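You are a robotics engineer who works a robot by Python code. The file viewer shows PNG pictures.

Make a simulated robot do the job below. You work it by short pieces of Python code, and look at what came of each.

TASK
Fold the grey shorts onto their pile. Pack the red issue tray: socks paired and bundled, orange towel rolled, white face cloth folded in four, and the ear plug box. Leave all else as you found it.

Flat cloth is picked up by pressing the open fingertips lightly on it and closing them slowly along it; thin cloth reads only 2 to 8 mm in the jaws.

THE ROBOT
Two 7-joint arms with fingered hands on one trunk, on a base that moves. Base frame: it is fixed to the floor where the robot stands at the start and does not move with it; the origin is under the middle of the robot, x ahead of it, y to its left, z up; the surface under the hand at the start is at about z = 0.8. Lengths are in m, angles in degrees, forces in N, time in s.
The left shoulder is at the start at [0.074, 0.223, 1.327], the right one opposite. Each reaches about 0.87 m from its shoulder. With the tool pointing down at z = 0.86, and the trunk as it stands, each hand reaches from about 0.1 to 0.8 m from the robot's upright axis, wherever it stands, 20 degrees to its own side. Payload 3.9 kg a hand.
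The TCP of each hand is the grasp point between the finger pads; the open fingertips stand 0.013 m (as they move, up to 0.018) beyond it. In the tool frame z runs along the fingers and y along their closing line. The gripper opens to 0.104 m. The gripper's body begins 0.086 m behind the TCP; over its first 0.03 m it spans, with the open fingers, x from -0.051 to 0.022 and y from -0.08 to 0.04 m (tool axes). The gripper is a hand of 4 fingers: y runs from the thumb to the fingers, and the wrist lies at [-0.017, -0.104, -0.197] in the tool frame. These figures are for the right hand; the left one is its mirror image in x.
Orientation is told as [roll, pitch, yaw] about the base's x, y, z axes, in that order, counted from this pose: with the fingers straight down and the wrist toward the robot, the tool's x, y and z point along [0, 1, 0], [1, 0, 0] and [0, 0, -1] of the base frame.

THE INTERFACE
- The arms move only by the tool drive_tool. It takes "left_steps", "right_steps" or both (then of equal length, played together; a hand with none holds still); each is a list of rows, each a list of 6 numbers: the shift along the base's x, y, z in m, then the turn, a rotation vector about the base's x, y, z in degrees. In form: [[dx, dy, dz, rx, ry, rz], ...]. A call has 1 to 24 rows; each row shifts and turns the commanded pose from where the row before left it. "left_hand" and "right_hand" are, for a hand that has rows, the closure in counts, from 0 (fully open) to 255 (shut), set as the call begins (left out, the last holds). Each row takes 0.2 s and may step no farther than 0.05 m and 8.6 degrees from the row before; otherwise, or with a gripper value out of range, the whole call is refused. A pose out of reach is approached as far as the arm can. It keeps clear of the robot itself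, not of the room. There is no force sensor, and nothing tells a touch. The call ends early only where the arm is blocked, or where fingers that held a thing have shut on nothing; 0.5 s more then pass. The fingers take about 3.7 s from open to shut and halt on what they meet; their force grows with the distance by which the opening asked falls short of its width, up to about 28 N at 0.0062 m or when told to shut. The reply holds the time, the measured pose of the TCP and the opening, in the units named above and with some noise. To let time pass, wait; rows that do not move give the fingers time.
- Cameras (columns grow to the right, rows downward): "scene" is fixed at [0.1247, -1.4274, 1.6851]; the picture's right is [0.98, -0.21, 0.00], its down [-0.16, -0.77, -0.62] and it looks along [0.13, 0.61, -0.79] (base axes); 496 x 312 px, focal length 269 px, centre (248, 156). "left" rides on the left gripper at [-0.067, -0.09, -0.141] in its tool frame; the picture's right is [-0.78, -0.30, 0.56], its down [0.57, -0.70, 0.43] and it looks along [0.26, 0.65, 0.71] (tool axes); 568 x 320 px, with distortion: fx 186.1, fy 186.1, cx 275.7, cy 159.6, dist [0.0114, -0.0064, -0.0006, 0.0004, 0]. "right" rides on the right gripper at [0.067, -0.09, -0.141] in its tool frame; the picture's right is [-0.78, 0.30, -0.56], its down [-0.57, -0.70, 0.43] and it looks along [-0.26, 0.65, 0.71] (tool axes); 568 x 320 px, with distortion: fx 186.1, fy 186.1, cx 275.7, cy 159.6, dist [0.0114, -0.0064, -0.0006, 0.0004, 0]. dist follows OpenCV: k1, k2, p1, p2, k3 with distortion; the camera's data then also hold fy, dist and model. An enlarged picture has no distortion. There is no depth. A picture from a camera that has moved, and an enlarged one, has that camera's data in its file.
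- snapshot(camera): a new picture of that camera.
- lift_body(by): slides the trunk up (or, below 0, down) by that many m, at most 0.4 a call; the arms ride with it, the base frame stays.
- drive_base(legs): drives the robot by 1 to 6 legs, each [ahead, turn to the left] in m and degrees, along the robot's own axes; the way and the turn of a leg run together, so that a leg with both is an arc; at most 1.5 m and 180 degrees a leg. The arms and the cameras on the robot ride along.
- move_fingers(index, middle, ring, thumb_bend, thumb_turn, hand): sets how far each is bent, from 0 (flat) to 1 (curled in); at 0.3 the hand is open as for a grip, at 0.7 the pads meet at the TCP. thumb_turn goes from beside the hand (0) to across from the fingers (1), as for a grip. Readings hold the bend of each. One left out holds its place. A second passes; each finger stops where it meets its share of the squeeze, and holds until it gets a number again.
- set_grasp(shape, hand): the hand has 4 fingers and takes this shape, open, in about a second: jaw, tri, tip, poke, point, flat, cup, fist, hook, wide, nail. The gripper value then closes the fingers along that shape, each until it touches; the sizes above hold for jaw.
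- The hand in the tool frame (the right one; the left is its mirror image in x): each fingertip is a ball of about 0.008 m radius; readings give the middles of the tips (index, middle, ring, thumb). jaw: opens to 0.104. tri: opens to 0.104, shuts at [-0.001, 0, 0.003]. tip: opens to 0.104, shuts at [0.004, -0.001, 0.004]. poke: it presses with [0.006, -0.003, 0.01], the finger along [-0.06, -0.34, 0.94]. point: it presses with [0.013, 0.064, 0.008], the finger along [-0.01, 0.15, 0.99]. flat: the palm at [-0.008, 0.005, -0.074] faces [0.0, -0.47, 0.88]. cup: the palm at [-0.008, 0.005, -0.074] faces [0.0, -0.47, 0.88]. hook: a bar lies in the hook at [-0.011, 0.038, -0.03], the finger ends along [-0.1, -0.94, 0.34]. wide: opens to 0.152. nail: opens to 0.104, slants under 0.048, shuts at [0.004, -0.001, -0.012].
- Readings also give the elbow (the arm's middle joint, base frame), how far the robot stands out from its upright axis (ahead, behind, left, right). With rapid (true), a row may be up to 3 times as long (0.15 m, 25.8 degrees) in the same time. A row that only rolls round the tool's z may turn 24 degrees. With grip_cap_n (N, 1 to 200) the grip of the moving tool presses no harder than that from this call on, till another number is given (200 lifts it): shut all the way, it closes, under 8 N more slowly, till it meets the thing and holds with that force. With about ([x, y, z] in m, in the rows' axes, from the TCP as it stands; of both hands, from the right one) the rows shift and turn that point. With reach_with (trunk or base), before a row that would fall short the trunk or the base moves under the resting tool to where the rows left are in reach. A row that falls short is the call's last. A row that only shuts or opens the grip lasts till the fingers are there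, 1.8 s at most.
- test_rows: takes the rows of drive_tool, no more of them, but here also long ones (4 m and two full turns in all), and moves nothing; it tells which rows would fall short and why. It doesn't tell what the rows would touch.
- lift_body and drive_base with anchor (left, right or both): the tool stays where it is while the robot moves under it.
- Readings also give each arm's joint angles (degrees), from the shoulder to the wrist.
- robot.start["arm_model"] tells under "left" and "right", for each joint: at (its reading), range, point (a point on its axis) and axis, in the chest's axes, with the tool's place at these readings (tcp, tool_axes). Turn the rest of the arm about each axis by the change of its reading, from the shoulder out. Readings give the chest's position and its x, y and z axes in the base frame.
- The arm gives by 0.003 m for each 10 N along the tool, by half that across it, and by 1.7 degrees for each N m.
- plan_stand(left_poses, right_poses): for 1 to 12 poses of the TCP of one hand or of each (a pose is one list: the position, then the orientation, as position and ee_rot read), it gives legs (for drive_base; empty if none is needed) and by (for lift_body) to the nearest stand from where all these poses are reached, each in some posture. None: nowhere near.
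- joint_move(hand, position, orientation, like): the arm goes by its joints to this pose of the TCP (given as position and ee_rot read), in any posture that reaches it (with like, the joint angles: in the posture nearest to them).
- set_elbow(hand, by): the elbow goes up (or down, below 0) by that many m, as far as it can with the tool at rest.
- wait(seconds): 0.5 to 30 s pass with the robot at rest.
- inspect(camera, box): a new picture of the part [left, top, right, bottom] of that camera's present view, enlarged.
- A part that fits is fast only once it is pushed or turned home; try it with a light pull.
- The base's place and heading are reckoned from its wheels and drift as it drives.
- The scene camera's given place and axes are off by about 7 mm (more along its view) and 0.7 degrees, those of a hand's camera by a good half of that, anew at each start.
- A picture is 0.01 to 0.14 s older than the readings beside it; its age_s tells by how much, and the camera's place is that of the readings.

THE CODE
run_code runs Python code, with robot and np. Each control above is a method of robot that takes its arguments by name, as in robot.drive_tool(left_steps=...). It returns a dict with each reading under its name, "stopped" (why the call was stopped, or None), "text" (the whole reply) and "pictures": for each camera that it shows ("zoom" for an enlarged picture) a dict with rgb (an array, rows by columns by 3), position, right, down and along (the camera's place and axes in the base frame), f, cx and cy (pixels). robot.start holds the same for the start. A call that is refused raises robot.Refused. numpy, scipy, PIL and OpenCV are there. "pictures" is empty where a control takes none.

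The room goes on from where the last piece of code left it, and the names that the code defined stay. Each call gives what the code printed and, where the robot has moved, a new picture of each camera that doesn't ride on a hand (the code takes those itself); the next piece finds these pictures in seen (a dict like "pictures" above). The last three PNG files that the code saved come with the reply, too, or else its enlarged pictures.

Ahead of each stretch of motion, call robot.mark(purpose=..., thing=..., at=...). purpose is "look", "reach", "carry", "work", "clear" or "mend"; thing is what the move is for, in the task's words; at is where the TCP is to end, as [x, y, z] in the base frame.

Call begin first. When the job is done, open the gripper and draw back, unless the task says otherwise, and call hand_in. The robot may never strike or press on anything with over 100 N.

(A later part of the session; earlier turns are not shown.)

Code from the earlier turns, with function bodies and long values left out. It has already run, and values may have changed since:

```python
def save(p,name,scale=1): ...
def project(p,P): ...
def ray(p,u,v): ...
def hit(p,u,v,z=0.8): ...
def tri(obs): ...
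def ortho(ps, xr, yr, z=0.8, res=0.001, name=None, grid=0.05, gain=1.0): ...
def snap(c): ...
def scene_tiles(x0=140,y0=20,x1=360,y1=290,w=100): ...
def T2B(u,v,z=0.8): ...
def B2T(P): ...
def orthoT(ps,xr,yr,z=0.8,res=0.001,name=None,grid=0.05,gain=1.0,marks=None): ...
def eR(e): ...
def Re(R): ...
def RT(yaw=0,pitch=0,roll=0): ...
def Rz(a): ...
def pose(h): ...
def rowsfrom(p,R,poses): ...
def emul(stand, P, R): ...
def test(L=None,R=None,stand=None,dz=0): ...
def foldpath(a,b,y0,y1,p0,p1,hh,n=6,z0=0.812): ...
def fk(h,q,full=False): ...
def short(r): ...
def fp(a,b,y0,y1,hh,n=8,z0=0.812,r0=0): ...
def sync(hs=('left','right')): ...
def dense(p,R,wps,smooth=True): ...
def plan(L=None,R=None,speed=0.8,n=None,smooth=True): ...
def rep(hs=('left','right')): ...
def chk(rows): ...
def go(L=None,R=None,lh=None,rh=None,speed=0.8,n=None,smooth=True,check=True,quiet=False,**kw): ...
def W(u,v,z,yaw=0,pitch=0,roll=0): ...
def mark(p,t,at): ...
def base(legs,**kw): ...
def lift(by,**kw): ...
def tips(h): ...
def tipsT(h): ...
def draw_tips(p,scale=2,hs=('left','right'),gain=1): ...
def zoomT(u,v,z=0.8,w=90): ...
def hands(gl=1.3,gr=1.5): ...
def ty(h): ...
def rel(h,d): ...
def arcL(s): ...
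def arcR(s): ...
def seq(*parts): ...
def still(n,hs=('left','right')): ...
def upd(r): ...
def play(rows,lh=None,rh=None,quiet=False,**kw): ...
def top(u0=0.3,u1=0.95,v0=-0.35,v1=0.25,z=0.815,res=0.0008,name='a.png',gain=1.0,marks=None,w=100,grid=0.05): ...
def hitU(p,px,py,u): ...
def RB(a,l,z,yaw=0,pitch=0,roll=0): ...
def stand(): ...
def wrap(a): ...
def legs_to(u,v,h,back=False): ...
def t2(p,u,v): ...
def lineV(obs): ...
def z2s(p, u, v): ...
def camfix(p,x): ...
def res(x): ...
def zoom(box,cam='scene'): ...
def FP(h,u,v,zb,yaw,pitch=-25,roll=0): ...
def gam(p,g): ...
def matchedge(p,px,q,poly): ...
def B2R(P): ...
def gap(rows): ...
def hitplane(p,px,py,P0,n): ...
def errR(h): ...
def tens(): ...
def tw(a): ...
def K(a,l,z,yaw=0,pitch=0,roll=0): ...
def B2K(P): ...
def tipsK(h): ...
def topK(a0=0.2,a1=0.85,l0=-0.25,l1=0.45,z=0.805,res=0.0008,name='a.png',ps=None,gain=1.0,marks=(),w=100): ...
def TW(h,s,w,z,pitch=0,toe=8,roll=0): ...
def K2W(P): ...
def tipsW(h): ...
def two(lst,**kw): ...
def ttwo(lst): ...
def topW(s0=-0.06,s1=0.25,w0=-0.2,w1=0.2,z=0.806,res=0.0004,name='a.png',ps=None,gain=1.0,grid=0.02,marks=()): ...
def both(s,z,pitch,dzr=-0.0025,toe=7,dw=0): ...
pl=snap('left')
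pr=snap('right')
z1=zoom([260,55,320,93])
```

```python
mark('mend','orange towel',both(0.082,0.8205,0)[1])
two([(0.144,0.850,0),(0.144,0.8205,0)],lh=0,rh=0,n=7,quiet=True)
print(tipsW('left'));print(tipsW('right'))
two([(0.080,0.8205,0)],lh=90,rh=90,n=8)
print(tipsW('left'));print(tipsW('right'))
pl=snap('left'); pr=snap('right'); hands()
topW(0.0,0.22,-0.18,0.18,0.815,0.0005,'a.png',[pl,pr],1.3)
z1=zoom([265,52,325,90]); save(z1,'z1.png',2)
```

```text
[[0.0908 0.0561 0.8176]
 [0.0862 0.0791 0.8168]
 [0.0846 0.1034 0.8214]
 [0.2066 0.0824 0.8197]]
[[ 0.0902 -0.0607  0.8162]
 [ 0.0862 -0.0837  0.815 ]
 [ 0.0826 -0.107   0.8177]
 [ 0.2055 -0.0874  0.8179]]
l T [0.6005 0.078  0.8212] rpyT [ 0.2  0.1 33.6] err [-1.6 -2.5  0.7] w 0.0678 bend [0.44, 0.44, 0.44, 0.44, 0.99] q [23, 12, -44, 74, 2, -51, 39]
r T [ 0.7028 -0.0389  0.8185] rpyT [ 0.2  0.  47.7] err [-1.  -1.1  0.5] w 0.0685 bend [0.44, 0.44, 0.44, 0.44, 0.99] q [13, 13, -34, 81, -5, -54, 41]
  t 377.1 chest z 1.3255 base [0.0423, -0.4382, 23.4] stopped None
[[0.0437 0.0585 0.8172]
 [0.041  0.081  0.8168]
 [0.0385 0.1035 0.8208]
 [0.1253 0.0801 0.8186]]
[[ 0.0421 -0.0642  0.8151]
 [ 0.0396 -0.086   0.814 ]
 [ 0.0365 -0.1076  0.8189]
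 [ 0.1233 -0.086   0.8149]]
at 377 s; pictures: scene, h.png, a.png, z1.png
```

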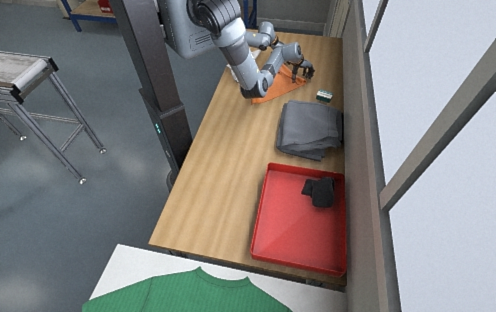

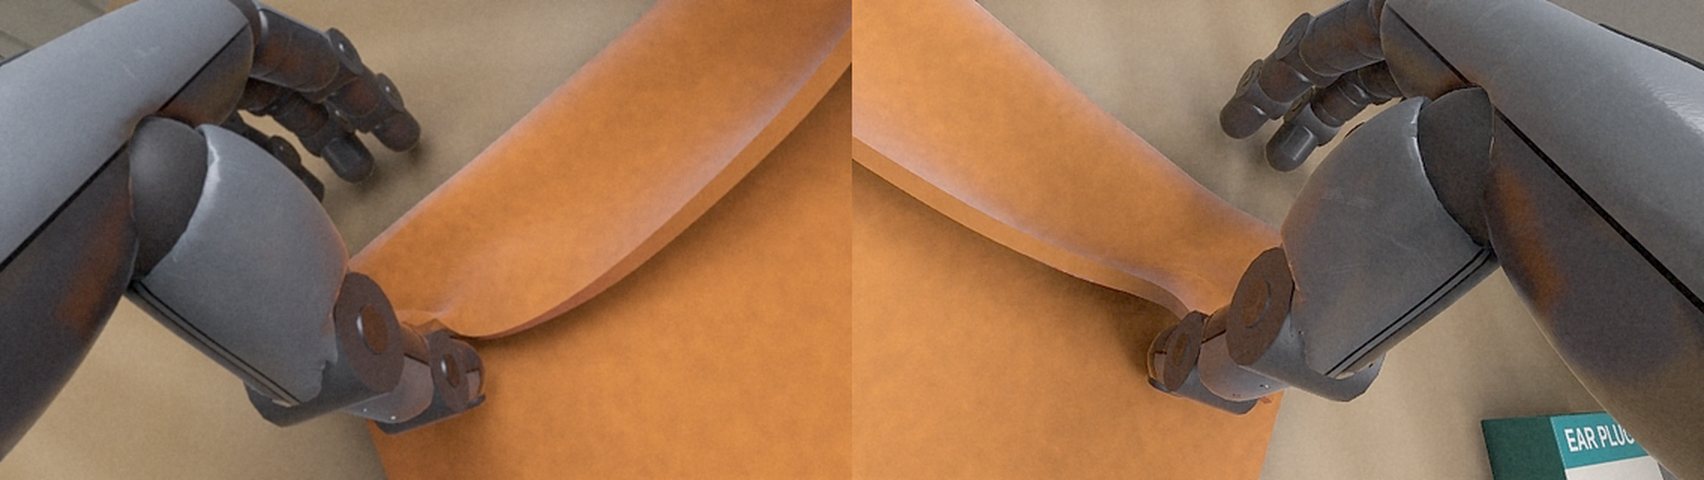

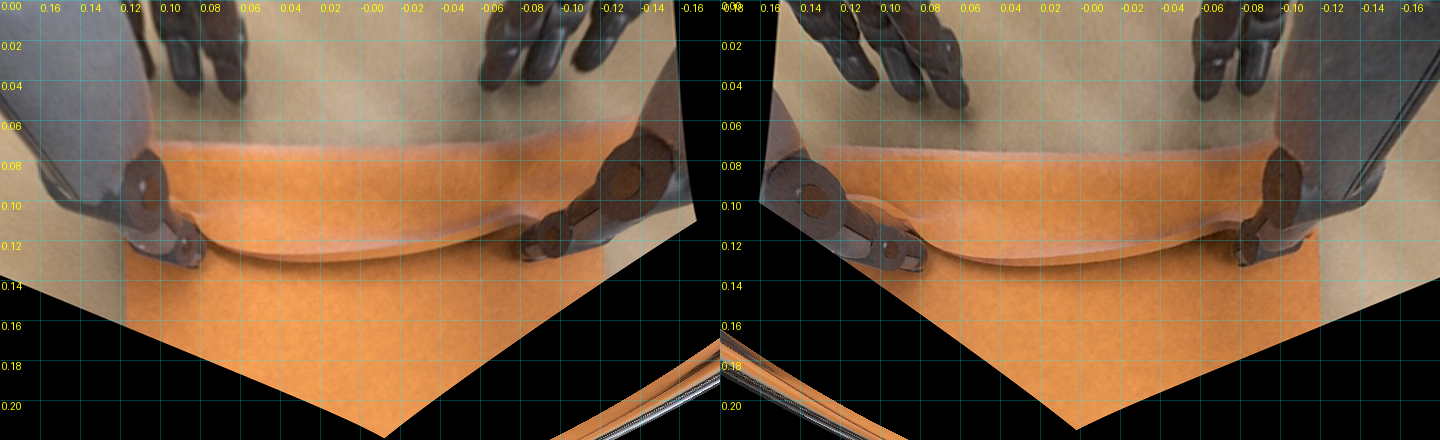

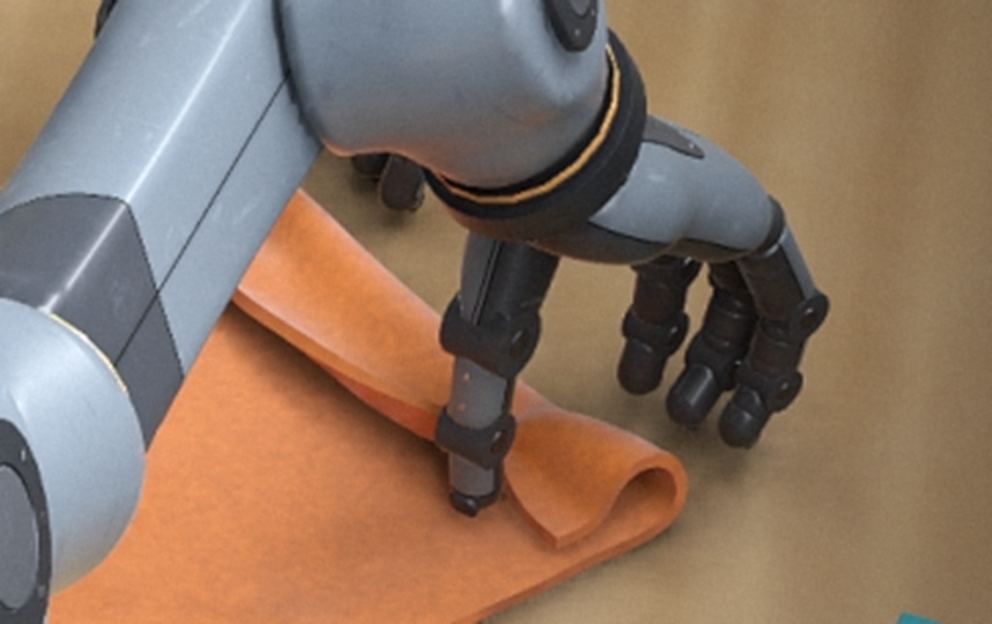

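```python
mark('reach','orange towel',both(0.076,0.8205,4)[1])
two([(0.090,0.848,2),(0.078,0.853,4)],lh=172,rh=172,n=5,quiet=True)
print(tipsW('left'));print(tipsW('right'))
pl=snap('left'); pr=snap('right'); hands()
topW(0.0,0.22,-0.18,0.18,0.815,0.0005,'a.png',[pl,pr],1.3)
z1=zoom([265,52,325,90]); save(z1,'z1.png',2)
```

```text
[[0.0573 0.0622 0.848 ]
 [0.0579 0.0824 0.8487]
 [0.0529 0.1038 0.8533]
 [0.1072 0.0779 0.8529]]
[[ 0.0571 -0.0686  0.8461]
 [ 0.0563 -0.0884  0.8455]
 [ 0.0519 -0.1093  0.8501]
 [ 0.1057 -0.0831  0.8502]]
at 379 s; pictures: scene, h.png, a.png, z1.png
```

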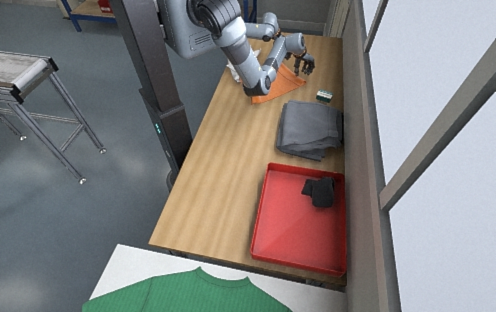

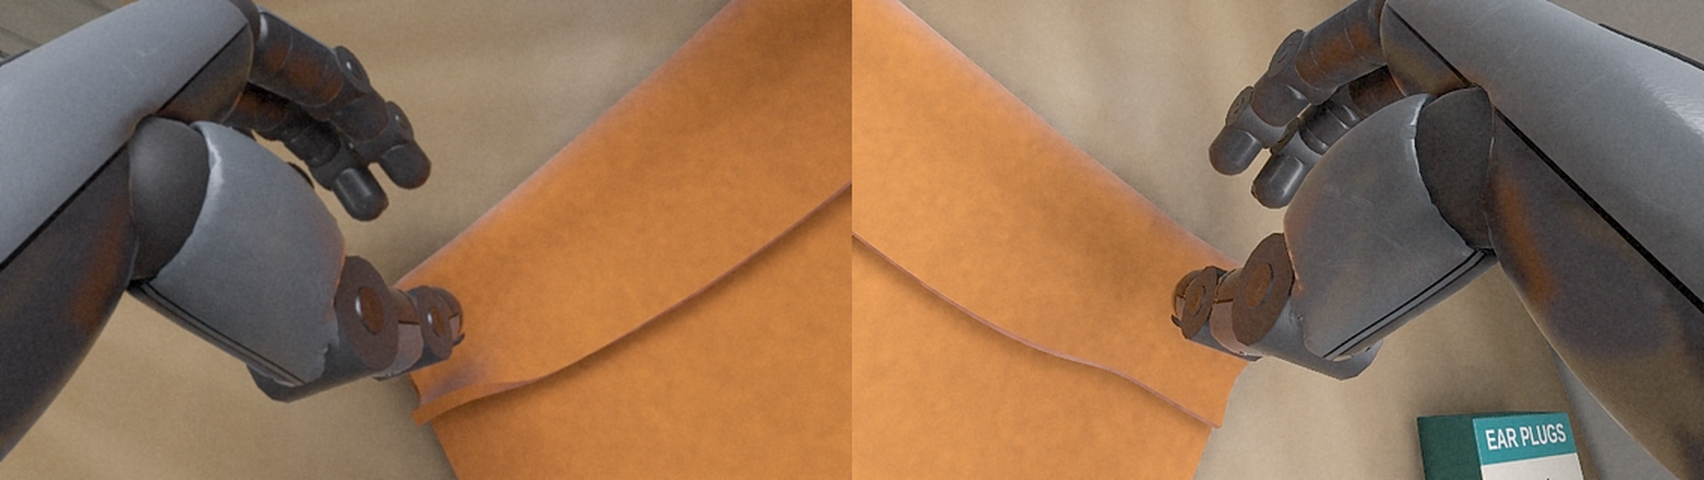

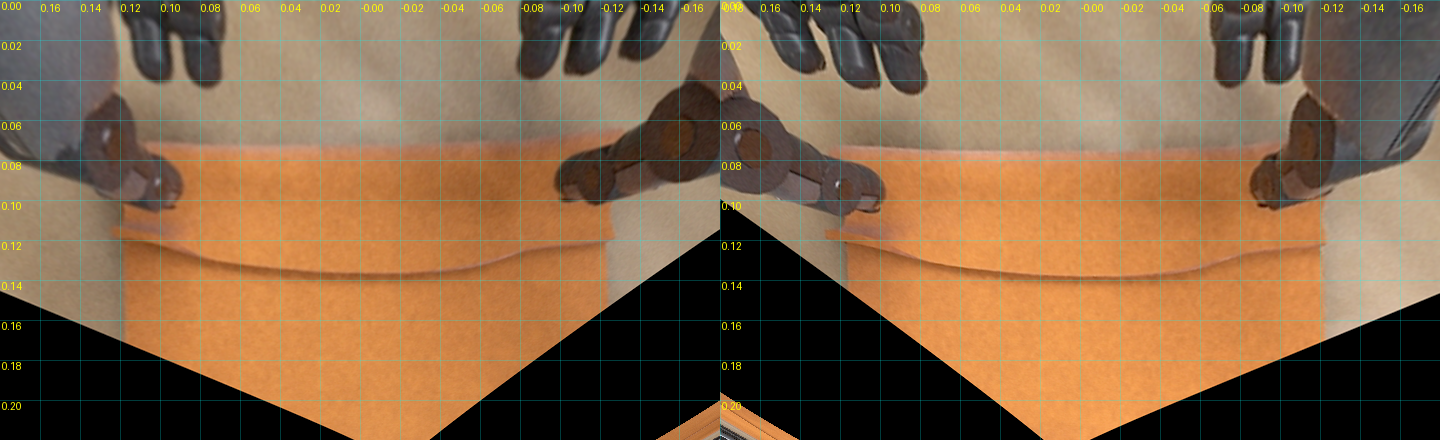

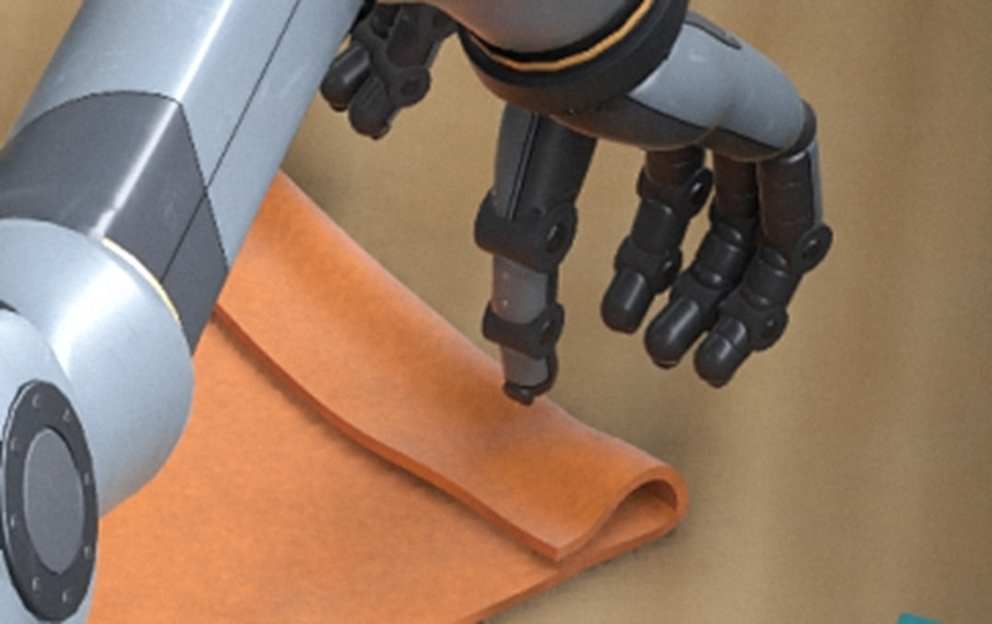

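```python
two([(0.073,0.8215,4)],speed=0.45,quiet=True)
mark('work','orange towel',both(0.10,0.864,-30)[1])
two([(0.085,0.8215,4)],lh=255,rh=255,n=6,grip_cap_n=9,quiet=True)
print(tipsW('left'));print(tipsW('right'))
z2=zoom([265,52,325,90]); save(z2,'z2.png',2)
two([(0.086,0.845,-10),(0.100,0.864,-30)],speed=0.5)
pl=snap('left'); pr=snap('right'); hands()
z1=zoom([265,52,325,90]); save(z1,'z1.png',2)
```

```text
[[0.0816 0.0674 0.8178]
 [0.081  0.0849 0.8178]
 [0.0836 0.1049 0.8231]
 [0.0994 0.0758 0.8201]]
[[ 0.084  -0.0729  0.8143]
 [ 0.0821 -0.091   0.8132]
 [ 0.082  -0.1097  0.8194]
 [ 0.1005 -0.0816  0.8166]]
l T [0.5851 0.0638 0.8651] rpyT [  0.  -29.9  33.9] err [-1.9 -3.7  1.1] w 0.0 bend [0.65, 0.69, 0.72, 0.7, 1.0] q [2, 12, -37, 81, -52, -23, 71]
r T [ 0.6871 -0.0528  0.8618] rpyT [  0.4 -29.8  47.5] err [-1.5 -2.   0.3] w 0.0 bend [0.67, 0.7, 0.72, 0.7, 1.0] q [-5, 13, -31, 86, -58, -27, 77]
  t 383.9 chest z 1.3254 base [0.0423, -0.4382, 23.4] stopped None
at 384 s; pictures: scene, z2.png, h.png, z1.png
```

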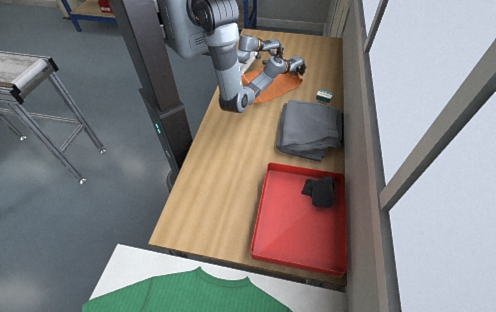

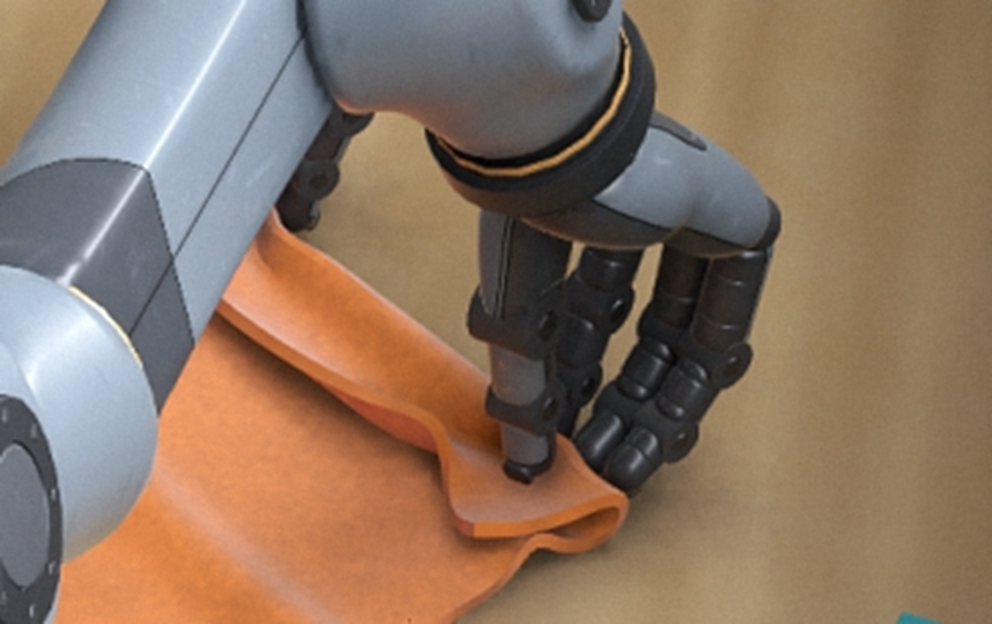

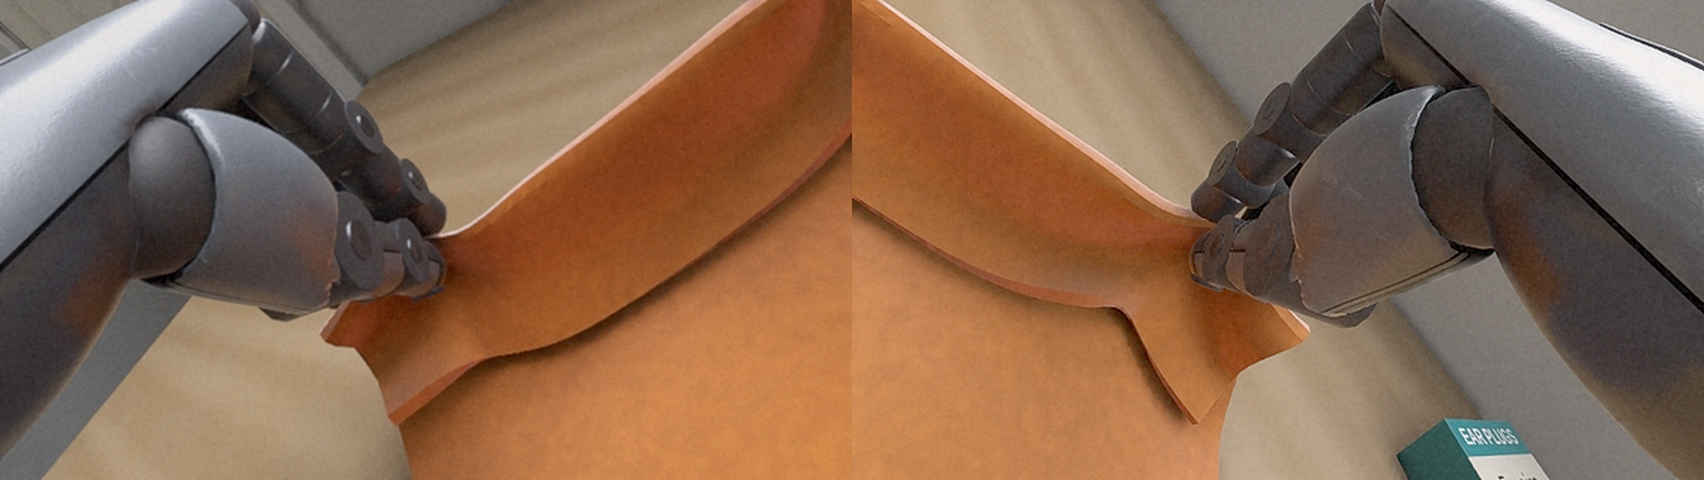

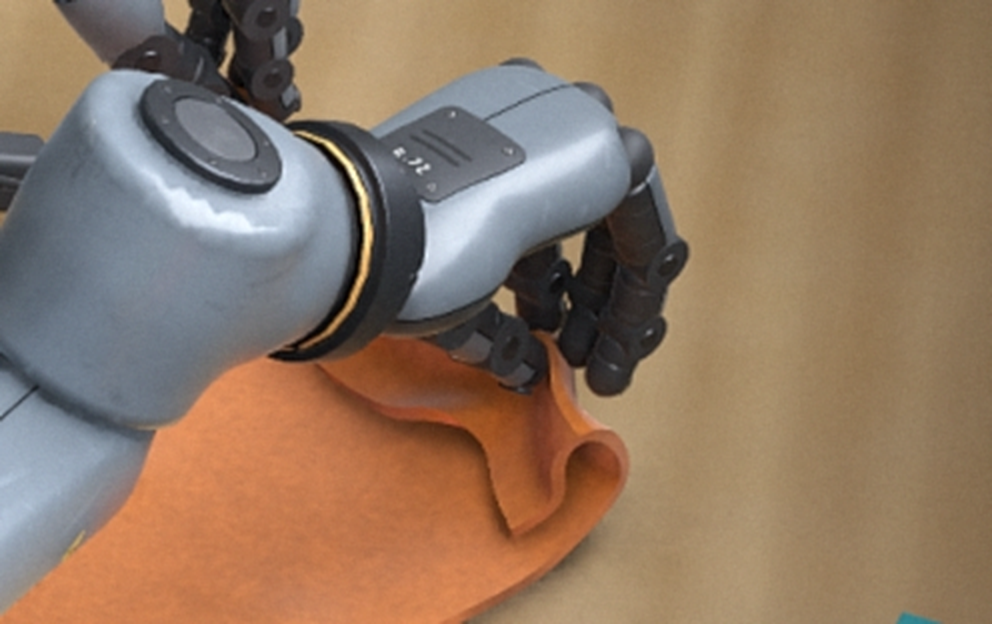

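```python
two([(0.125,0.870,-37),(0.150,0.868,-42)],speed=0.4)
pl=snap('left'); pr=snap('right'); hands()
z1=zoom([258,55,318,93]); save(z1,'z1.png',2)
```

```text
l T [0.547  0.0325 0.8686] rpyT [  0.5 -41.8  33.4] err [-2.  -2.4  0.6] w 0.0 bend [0.65, 0.69, 0.72, 0.7, 1.0] q [-4, 20, -38, 83, -100, -23, 120]
r T [ 0.6492 -0.0849  0.866 ] rpyT [  0.3 -42.1  47.6] err [-1.5 -1.5  0.5] w 0.0 bend [0.67, 0.7, 0.72, 0.7, 1.0] q [-12, 20, -33, 87, -99, -29, 118]
  t 385.4 chest z 1.3256 base [0.0423, -0.4382, 23.4] stopped None
at 386 s; pictures: scene, h.png, z1.png
```

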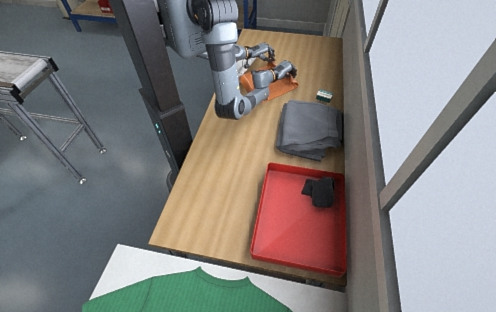

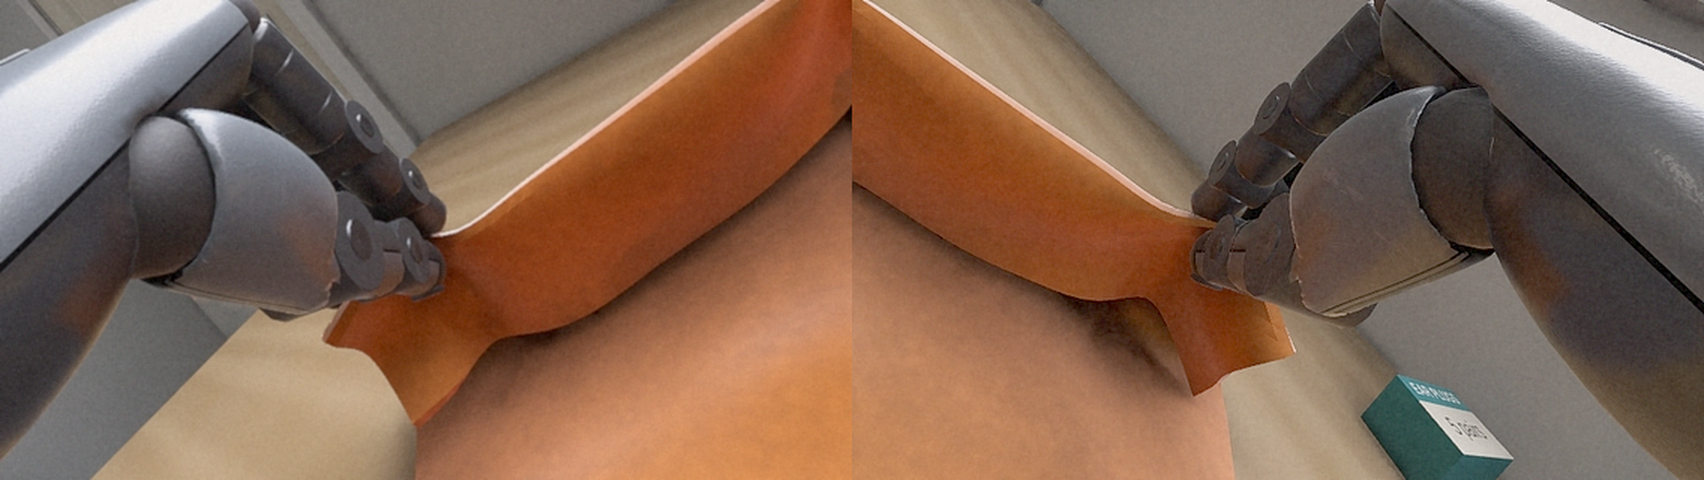

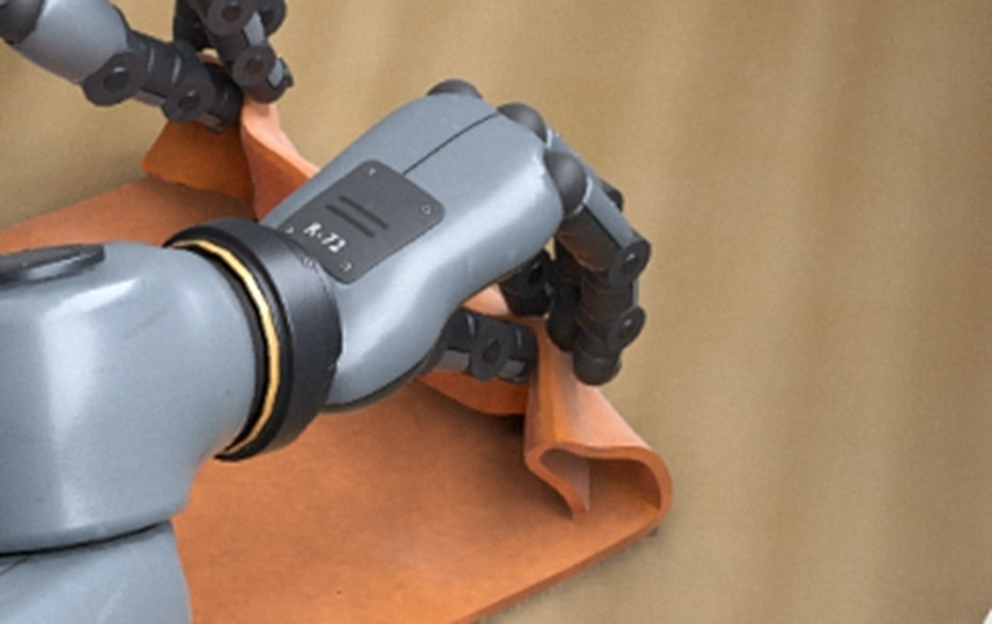

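```python
mark('work','orange towel',both(0.184,0.836,-43)[1])
two([(0.170,0.856,-43),(0.184,0.836,-43)],speed=0.3)
pl=snap('left'); pr=snap('right'); hands()
z1=zoom([255,58,315,96]); save(z1,'z1.png',2)
```

```text
l T [0.5213 0.0102 0.8371] rpyT [  0.5 -42.9  33.3] err [-2.  -2.5  1.1] w 0.0 bend [0.65, 0.69, 0.72, 0.7, 1.0] q [-4, 24, -44, 81, -107, -30, 131]
r T [ 0.6236 -0.1075  0.8344] rpyT [  0.4 -42.9  47.5] err [-1.4 -2.   0.9] w 0.0 bend [0.67, 0.7, 0.72, 0.7, 1.0] q [-12, 22, -38, 83, -105, -36, 128]
  t 386.8 chest z 1.3256 base [0.0423, -0.4382, 23.4] stopped None
at 387 s; pictures: scene, h.png, z1.png
```

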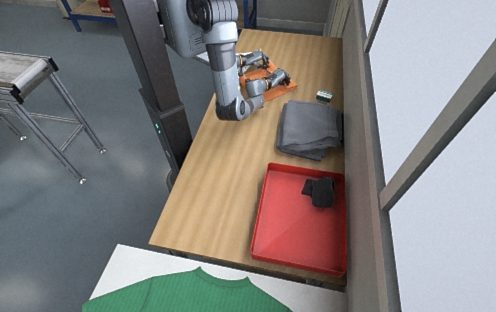

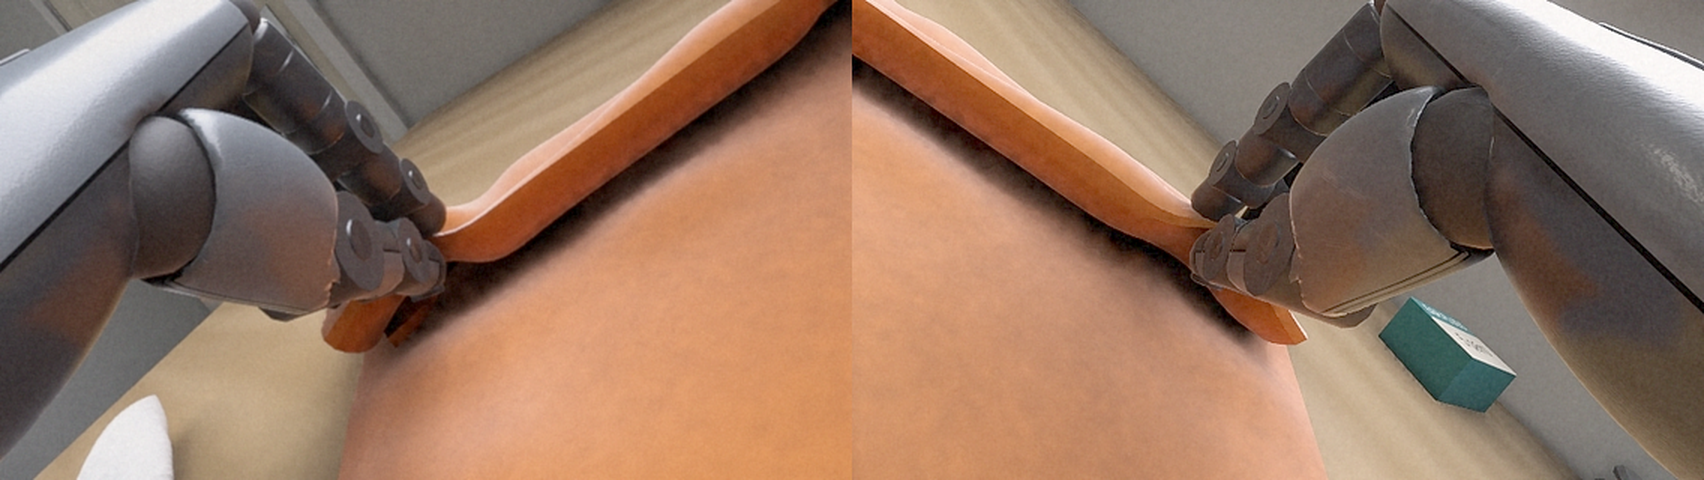

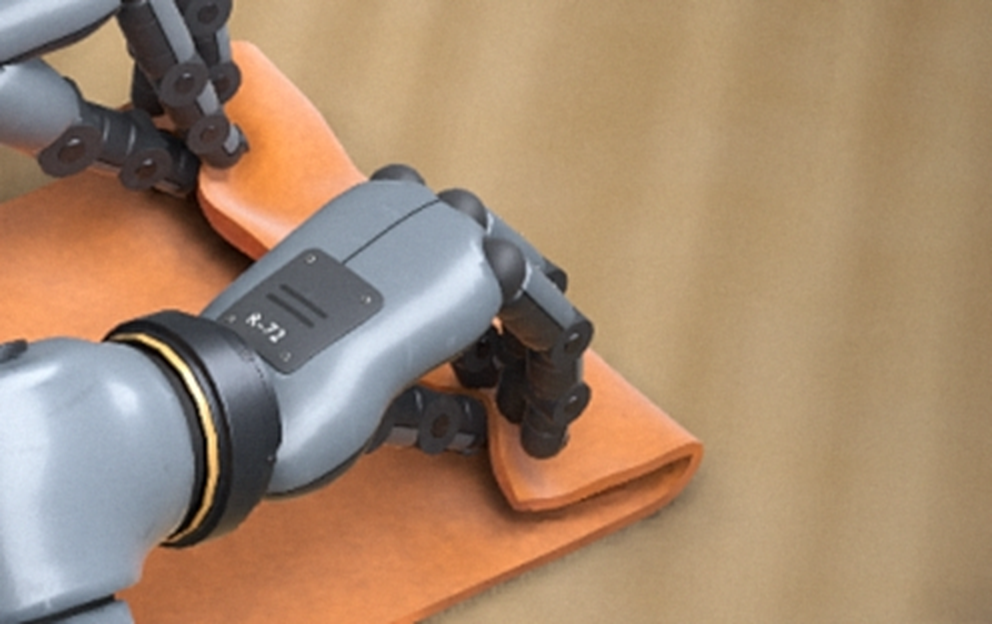

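```python
two([(0.158,0.836,-43)],speed=0.2)
pl=snap('left'); pr=snap('right'); hands()
z1=zoom([258,58,318,96]); save(z1,'z1.png',2)
```

```text
l T [0.5414 0.0271 0.837 ] rpyT [  0.4 -42.8  33.4] err [-1.5 -2.6  1. ] w 0.0 bend [0.65, 0.69, 0.72, 0.7, 1.0] q [0, 22, -43, 77, -106, -29, 132]
r T [ 0.6428 -0.0901  0.834 ] rpyT [  0.4 -42.8  47.5] err [-1.9 -1.5  0.5] w 0.0 bend [0.67, 0.7, 0.72, 0.7, 1.0] q [-9, 22, -37, 80, -104, -34, 128]
  t 388.0 chest z 1.3256 base [0.0423, -0.4382, 23.4] stopped None
at 388 s; pictures: scene, h.png, z1.png
```

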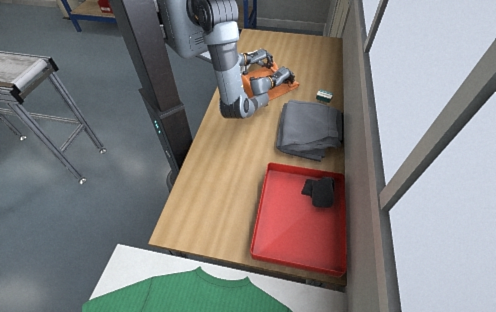

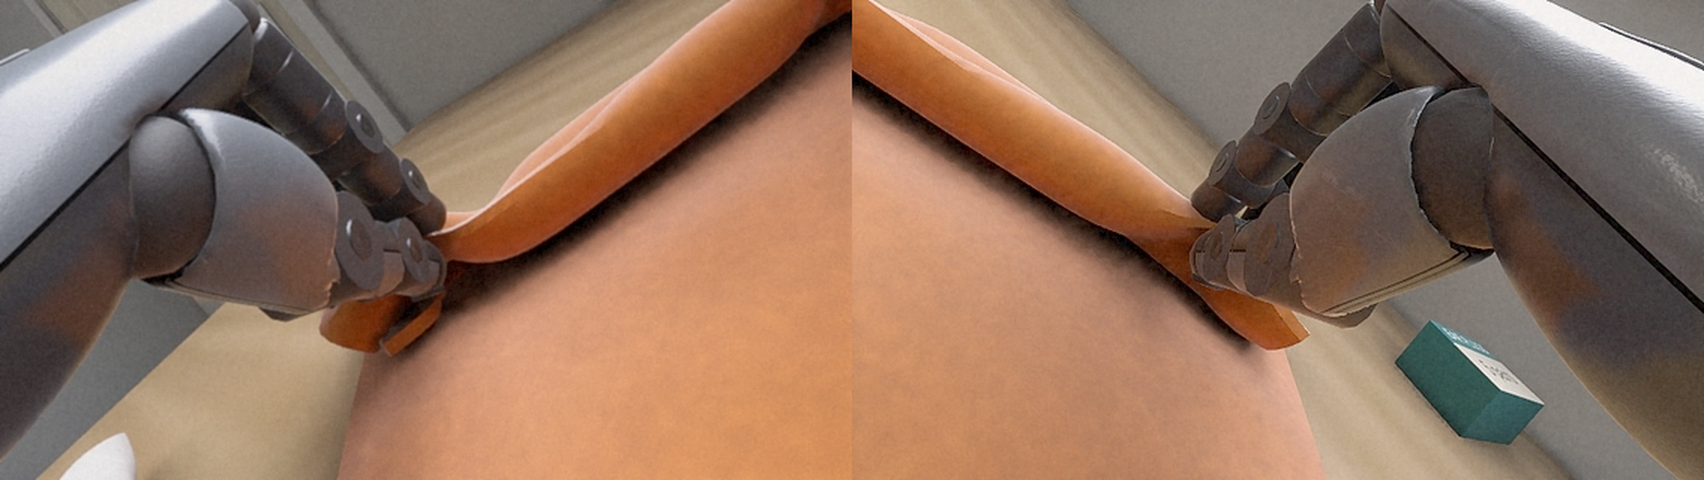

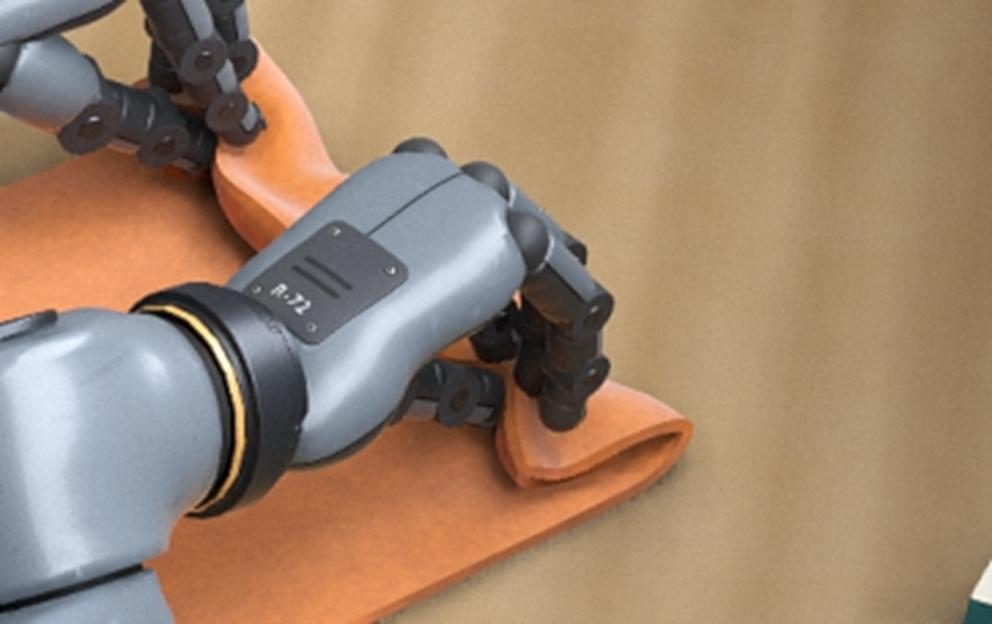

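```python
mark('clear','orange towel',both(0.13,0.872,0)[1])
two([(0.167,0.848,-33)],lh=125,rh=125,n=5,quiet=True)
mark('reach','orange towel',both(0.125,0.872,3)[1])
two([(0.160,0.868,-16),(0.128,0.874,2)],speed=0.8)
pl=snap('left'); pr=snap('right'); hands()
topW(0.04,0.26,-0.18,0.18,0.82,0.0005,'a.png',[pl,pr],1.3)
z1=zoom([258,58,318,96]); save(z1,'z1.png',2)
```

```text
l T [0.5638 0.0479 0.8745] rpyT [ 0.4  1.8 33.5] err [-1.9 -1.3  0.5] w 0.0517 bend [0.5, 0.5, 0.5, 0.52, 1.0] q [17, 17, -43, 93, 2, -64, 38]
r T [ 0.6664 -0.0704  0.8713] rpyT [ 0.3  1.8 47.7] err [-1.  -1.3 -0.2] w 0.0519 bend [0.5, 0.5, 0.49, 0.5, 1.0] q [6, 15, -33, 99, -5, -67, 39]
  t 391.8 chest z 1.3257 base [0.0423, -0.4382, 23.4] stopped None
at 392 s; pictures: scene, h.png, a.png, z1.png
```

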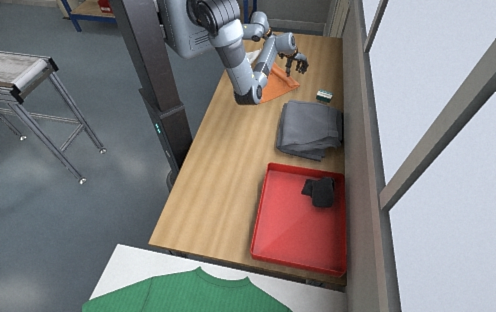

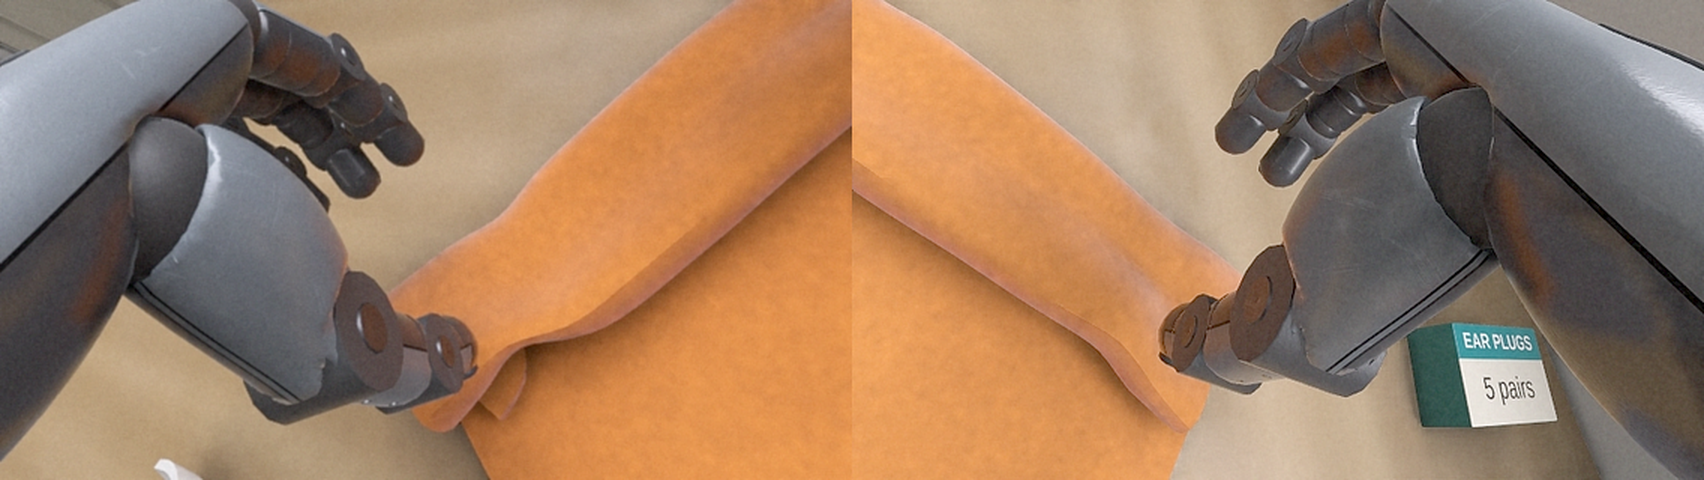

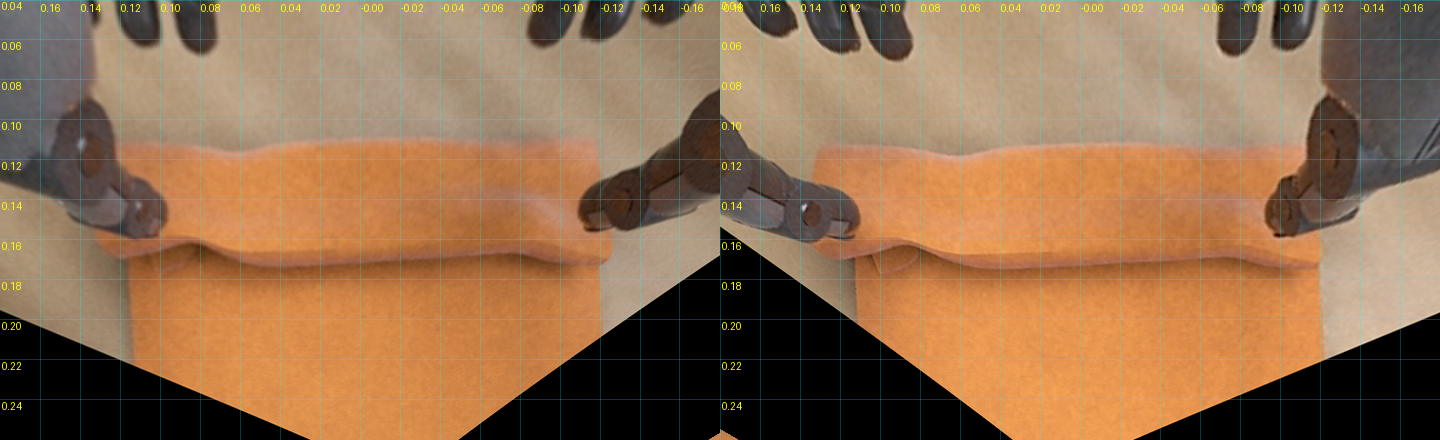

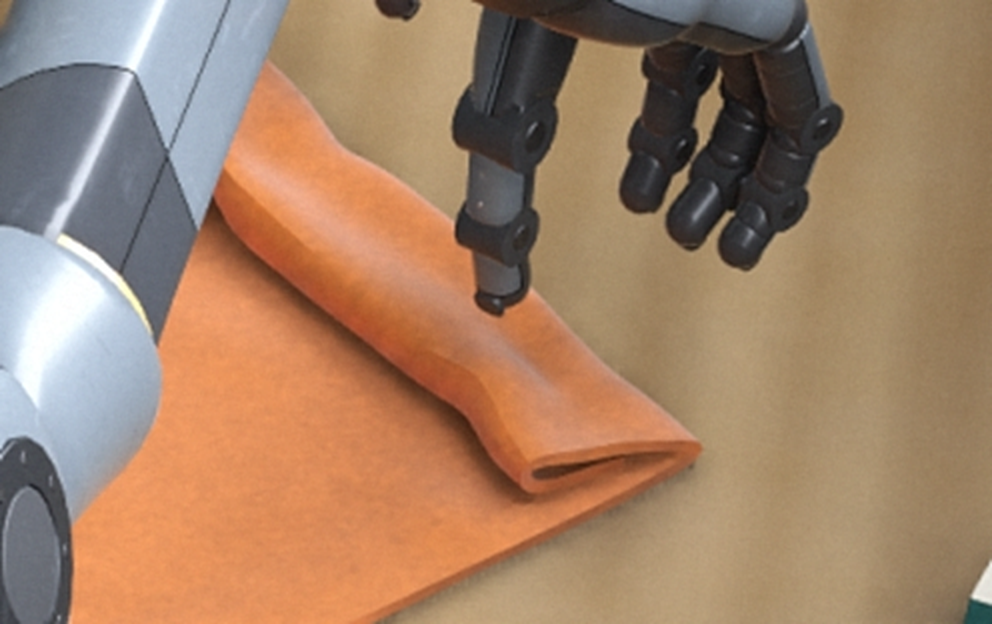

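```python
mark('reach','orange towel',both(0.113,0.822,4)[1])
two([(0.114,0.850,4),(0.113,0.822,4)],lh=165,rh=165,speed=0.45,quiet=True)
print(tipsW('left'));print(tipsW('right'))
mark('work','orange towel',both(0.215,0.842,-43)[1])
two([(0.126,0.822,4)],lh=255,rh=255,n=6,grip_cap_n=9,quiet=True)
z2=zoom([258,58,318,96]); save(z2,'z2.png',2)
two([(0.131,0.845,-10),(0.155,0.863,-29),(0.188,0.863,-41)],speed=0.5)
pl=snap('left'); pr=snap('right'); hands()
z1=zoom([255,58,315,96]); save(z1,'z1.png',2)
```

```text
[[0.0933 0.0633 0.819 ]
 [0.0894 0.0827 0.8196]
 [0.0896 0.1028 0.8218]
 [0.1424 0.0787 0.824 ]]
[[ 0.0901 -0.0683  0.8159]
 [ 0.0864 -0.0885  0.8155]
 [ 0.0886 -0.1079  0.8196]
 [ 0.141  -0.0837  0.8182]]
l T [0.5171 0.0083 0.8642] rpyT [  0.1 -40.6  33.8] err [-3.1 -1.8  1.2] w 0.0 bend [0.67, 0.69, 0.72, 0.7, 1.0] q [-11, 20, -36, 89, -103, -22, 119]
r T [ 0.6194 -0.1093  0.8608] rpyT [  0.4 -41.2  47.5] err [-2.5 -1.1  0.3] w 0.0 bend [0.68, 0.7, 0.72, 0.7, 1.0] q [-17, 21, -35, 91, -100, -31, 118]
  t 398.7 chest z 1.3252 base [0.0423, -0.4382, 23.4] stopped None
at 399 s; pictures: scene, z2.png, h.png, z1.png
```

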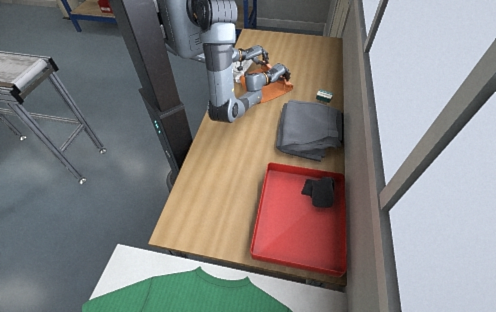

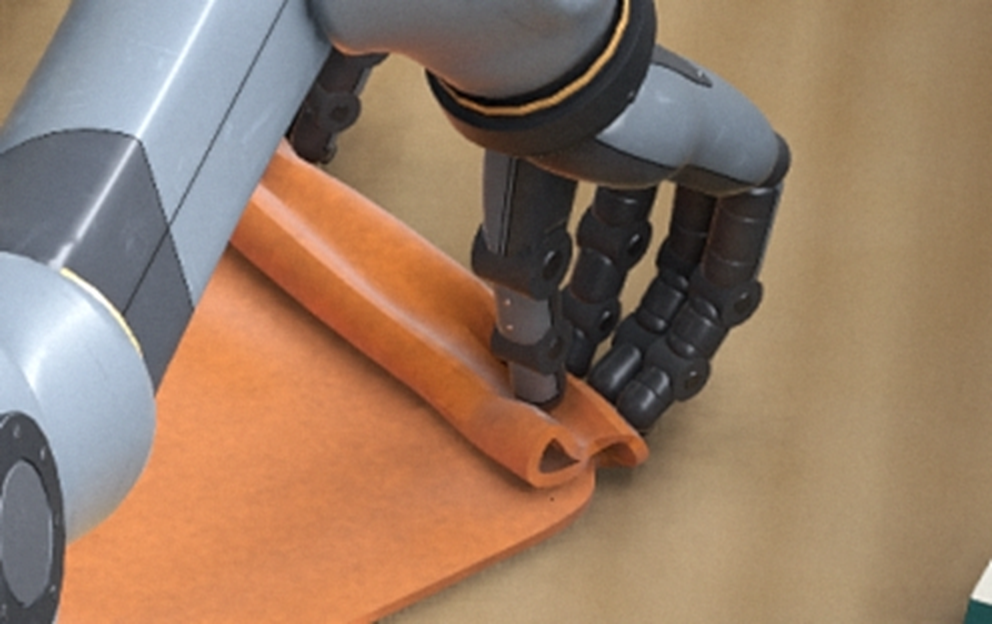

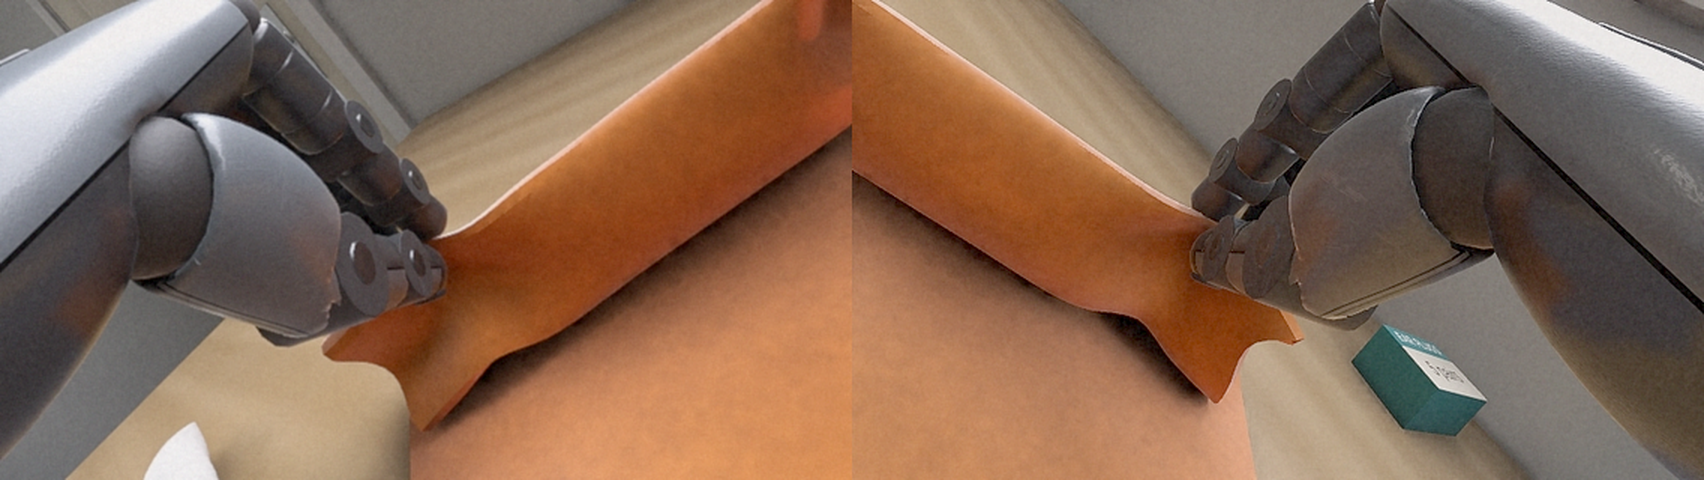

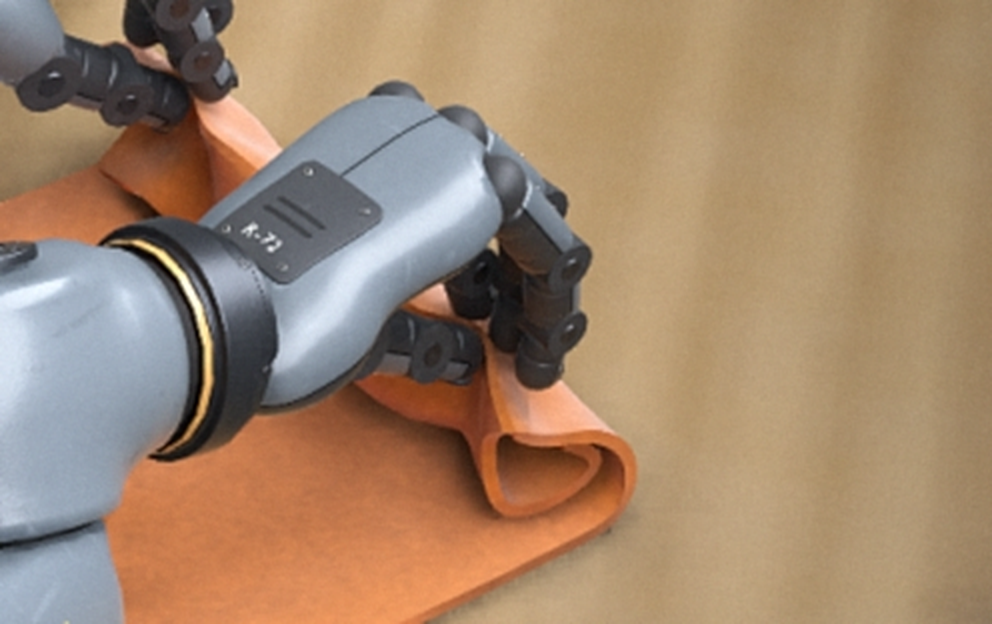

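```python
two([(0.206,0.854,-43),(0.216,0.840,-43)],speed=0.3,quiet=True)
z2=zoom([250,60,310,98]); save(z2,'z2.png',2)
mark('clear','orange towel',both(0.185,0.88,0)[1])
two([(0.226,0.852,-33)],lh=125,rh=125,n=5,quiet=True)
mark('reach','orange towel',both(0.18,0.88,0)[1])
two([(0.218,0.874,-16),(0.180,0.880,-1)],speed=0.8)
pl=snap('left'); pr=snap('right')
topW(0.10,0.32,-0.18,0.18,0.825,0.0005,'a.png',[pl,pr],1.3)
z1=zoom([250,60,310,98]); save(z1,'z1.png',2)
```

```text
l T [0.5242 0.0141 0.8802] rpyT [ 0.3 -1.  33.8] err [-2.1 -1.2  0.2] w 0.051 bend [0.5, 0.49, 0.5, 0.5, 1.0] q [5, 16, -42, 104, -6, -64, 37]
r T [ 0.6263 -0.1037  0.877 ] rpyT [ 0.2 -1.1 47.5] err [-1.7 -0.8 -0.5] w 0.0525 bend [0.49, 0.5, 0.5, 0.5, 1.0] q [-5, 13, -35, 108, -14, -65, 38]
  t 403.6 chest z 1.3255 base [0.0423, -0.4381, 23.4] stopped None
at 404 s; pictures: scene, z2.png, a.png, z1.png
```

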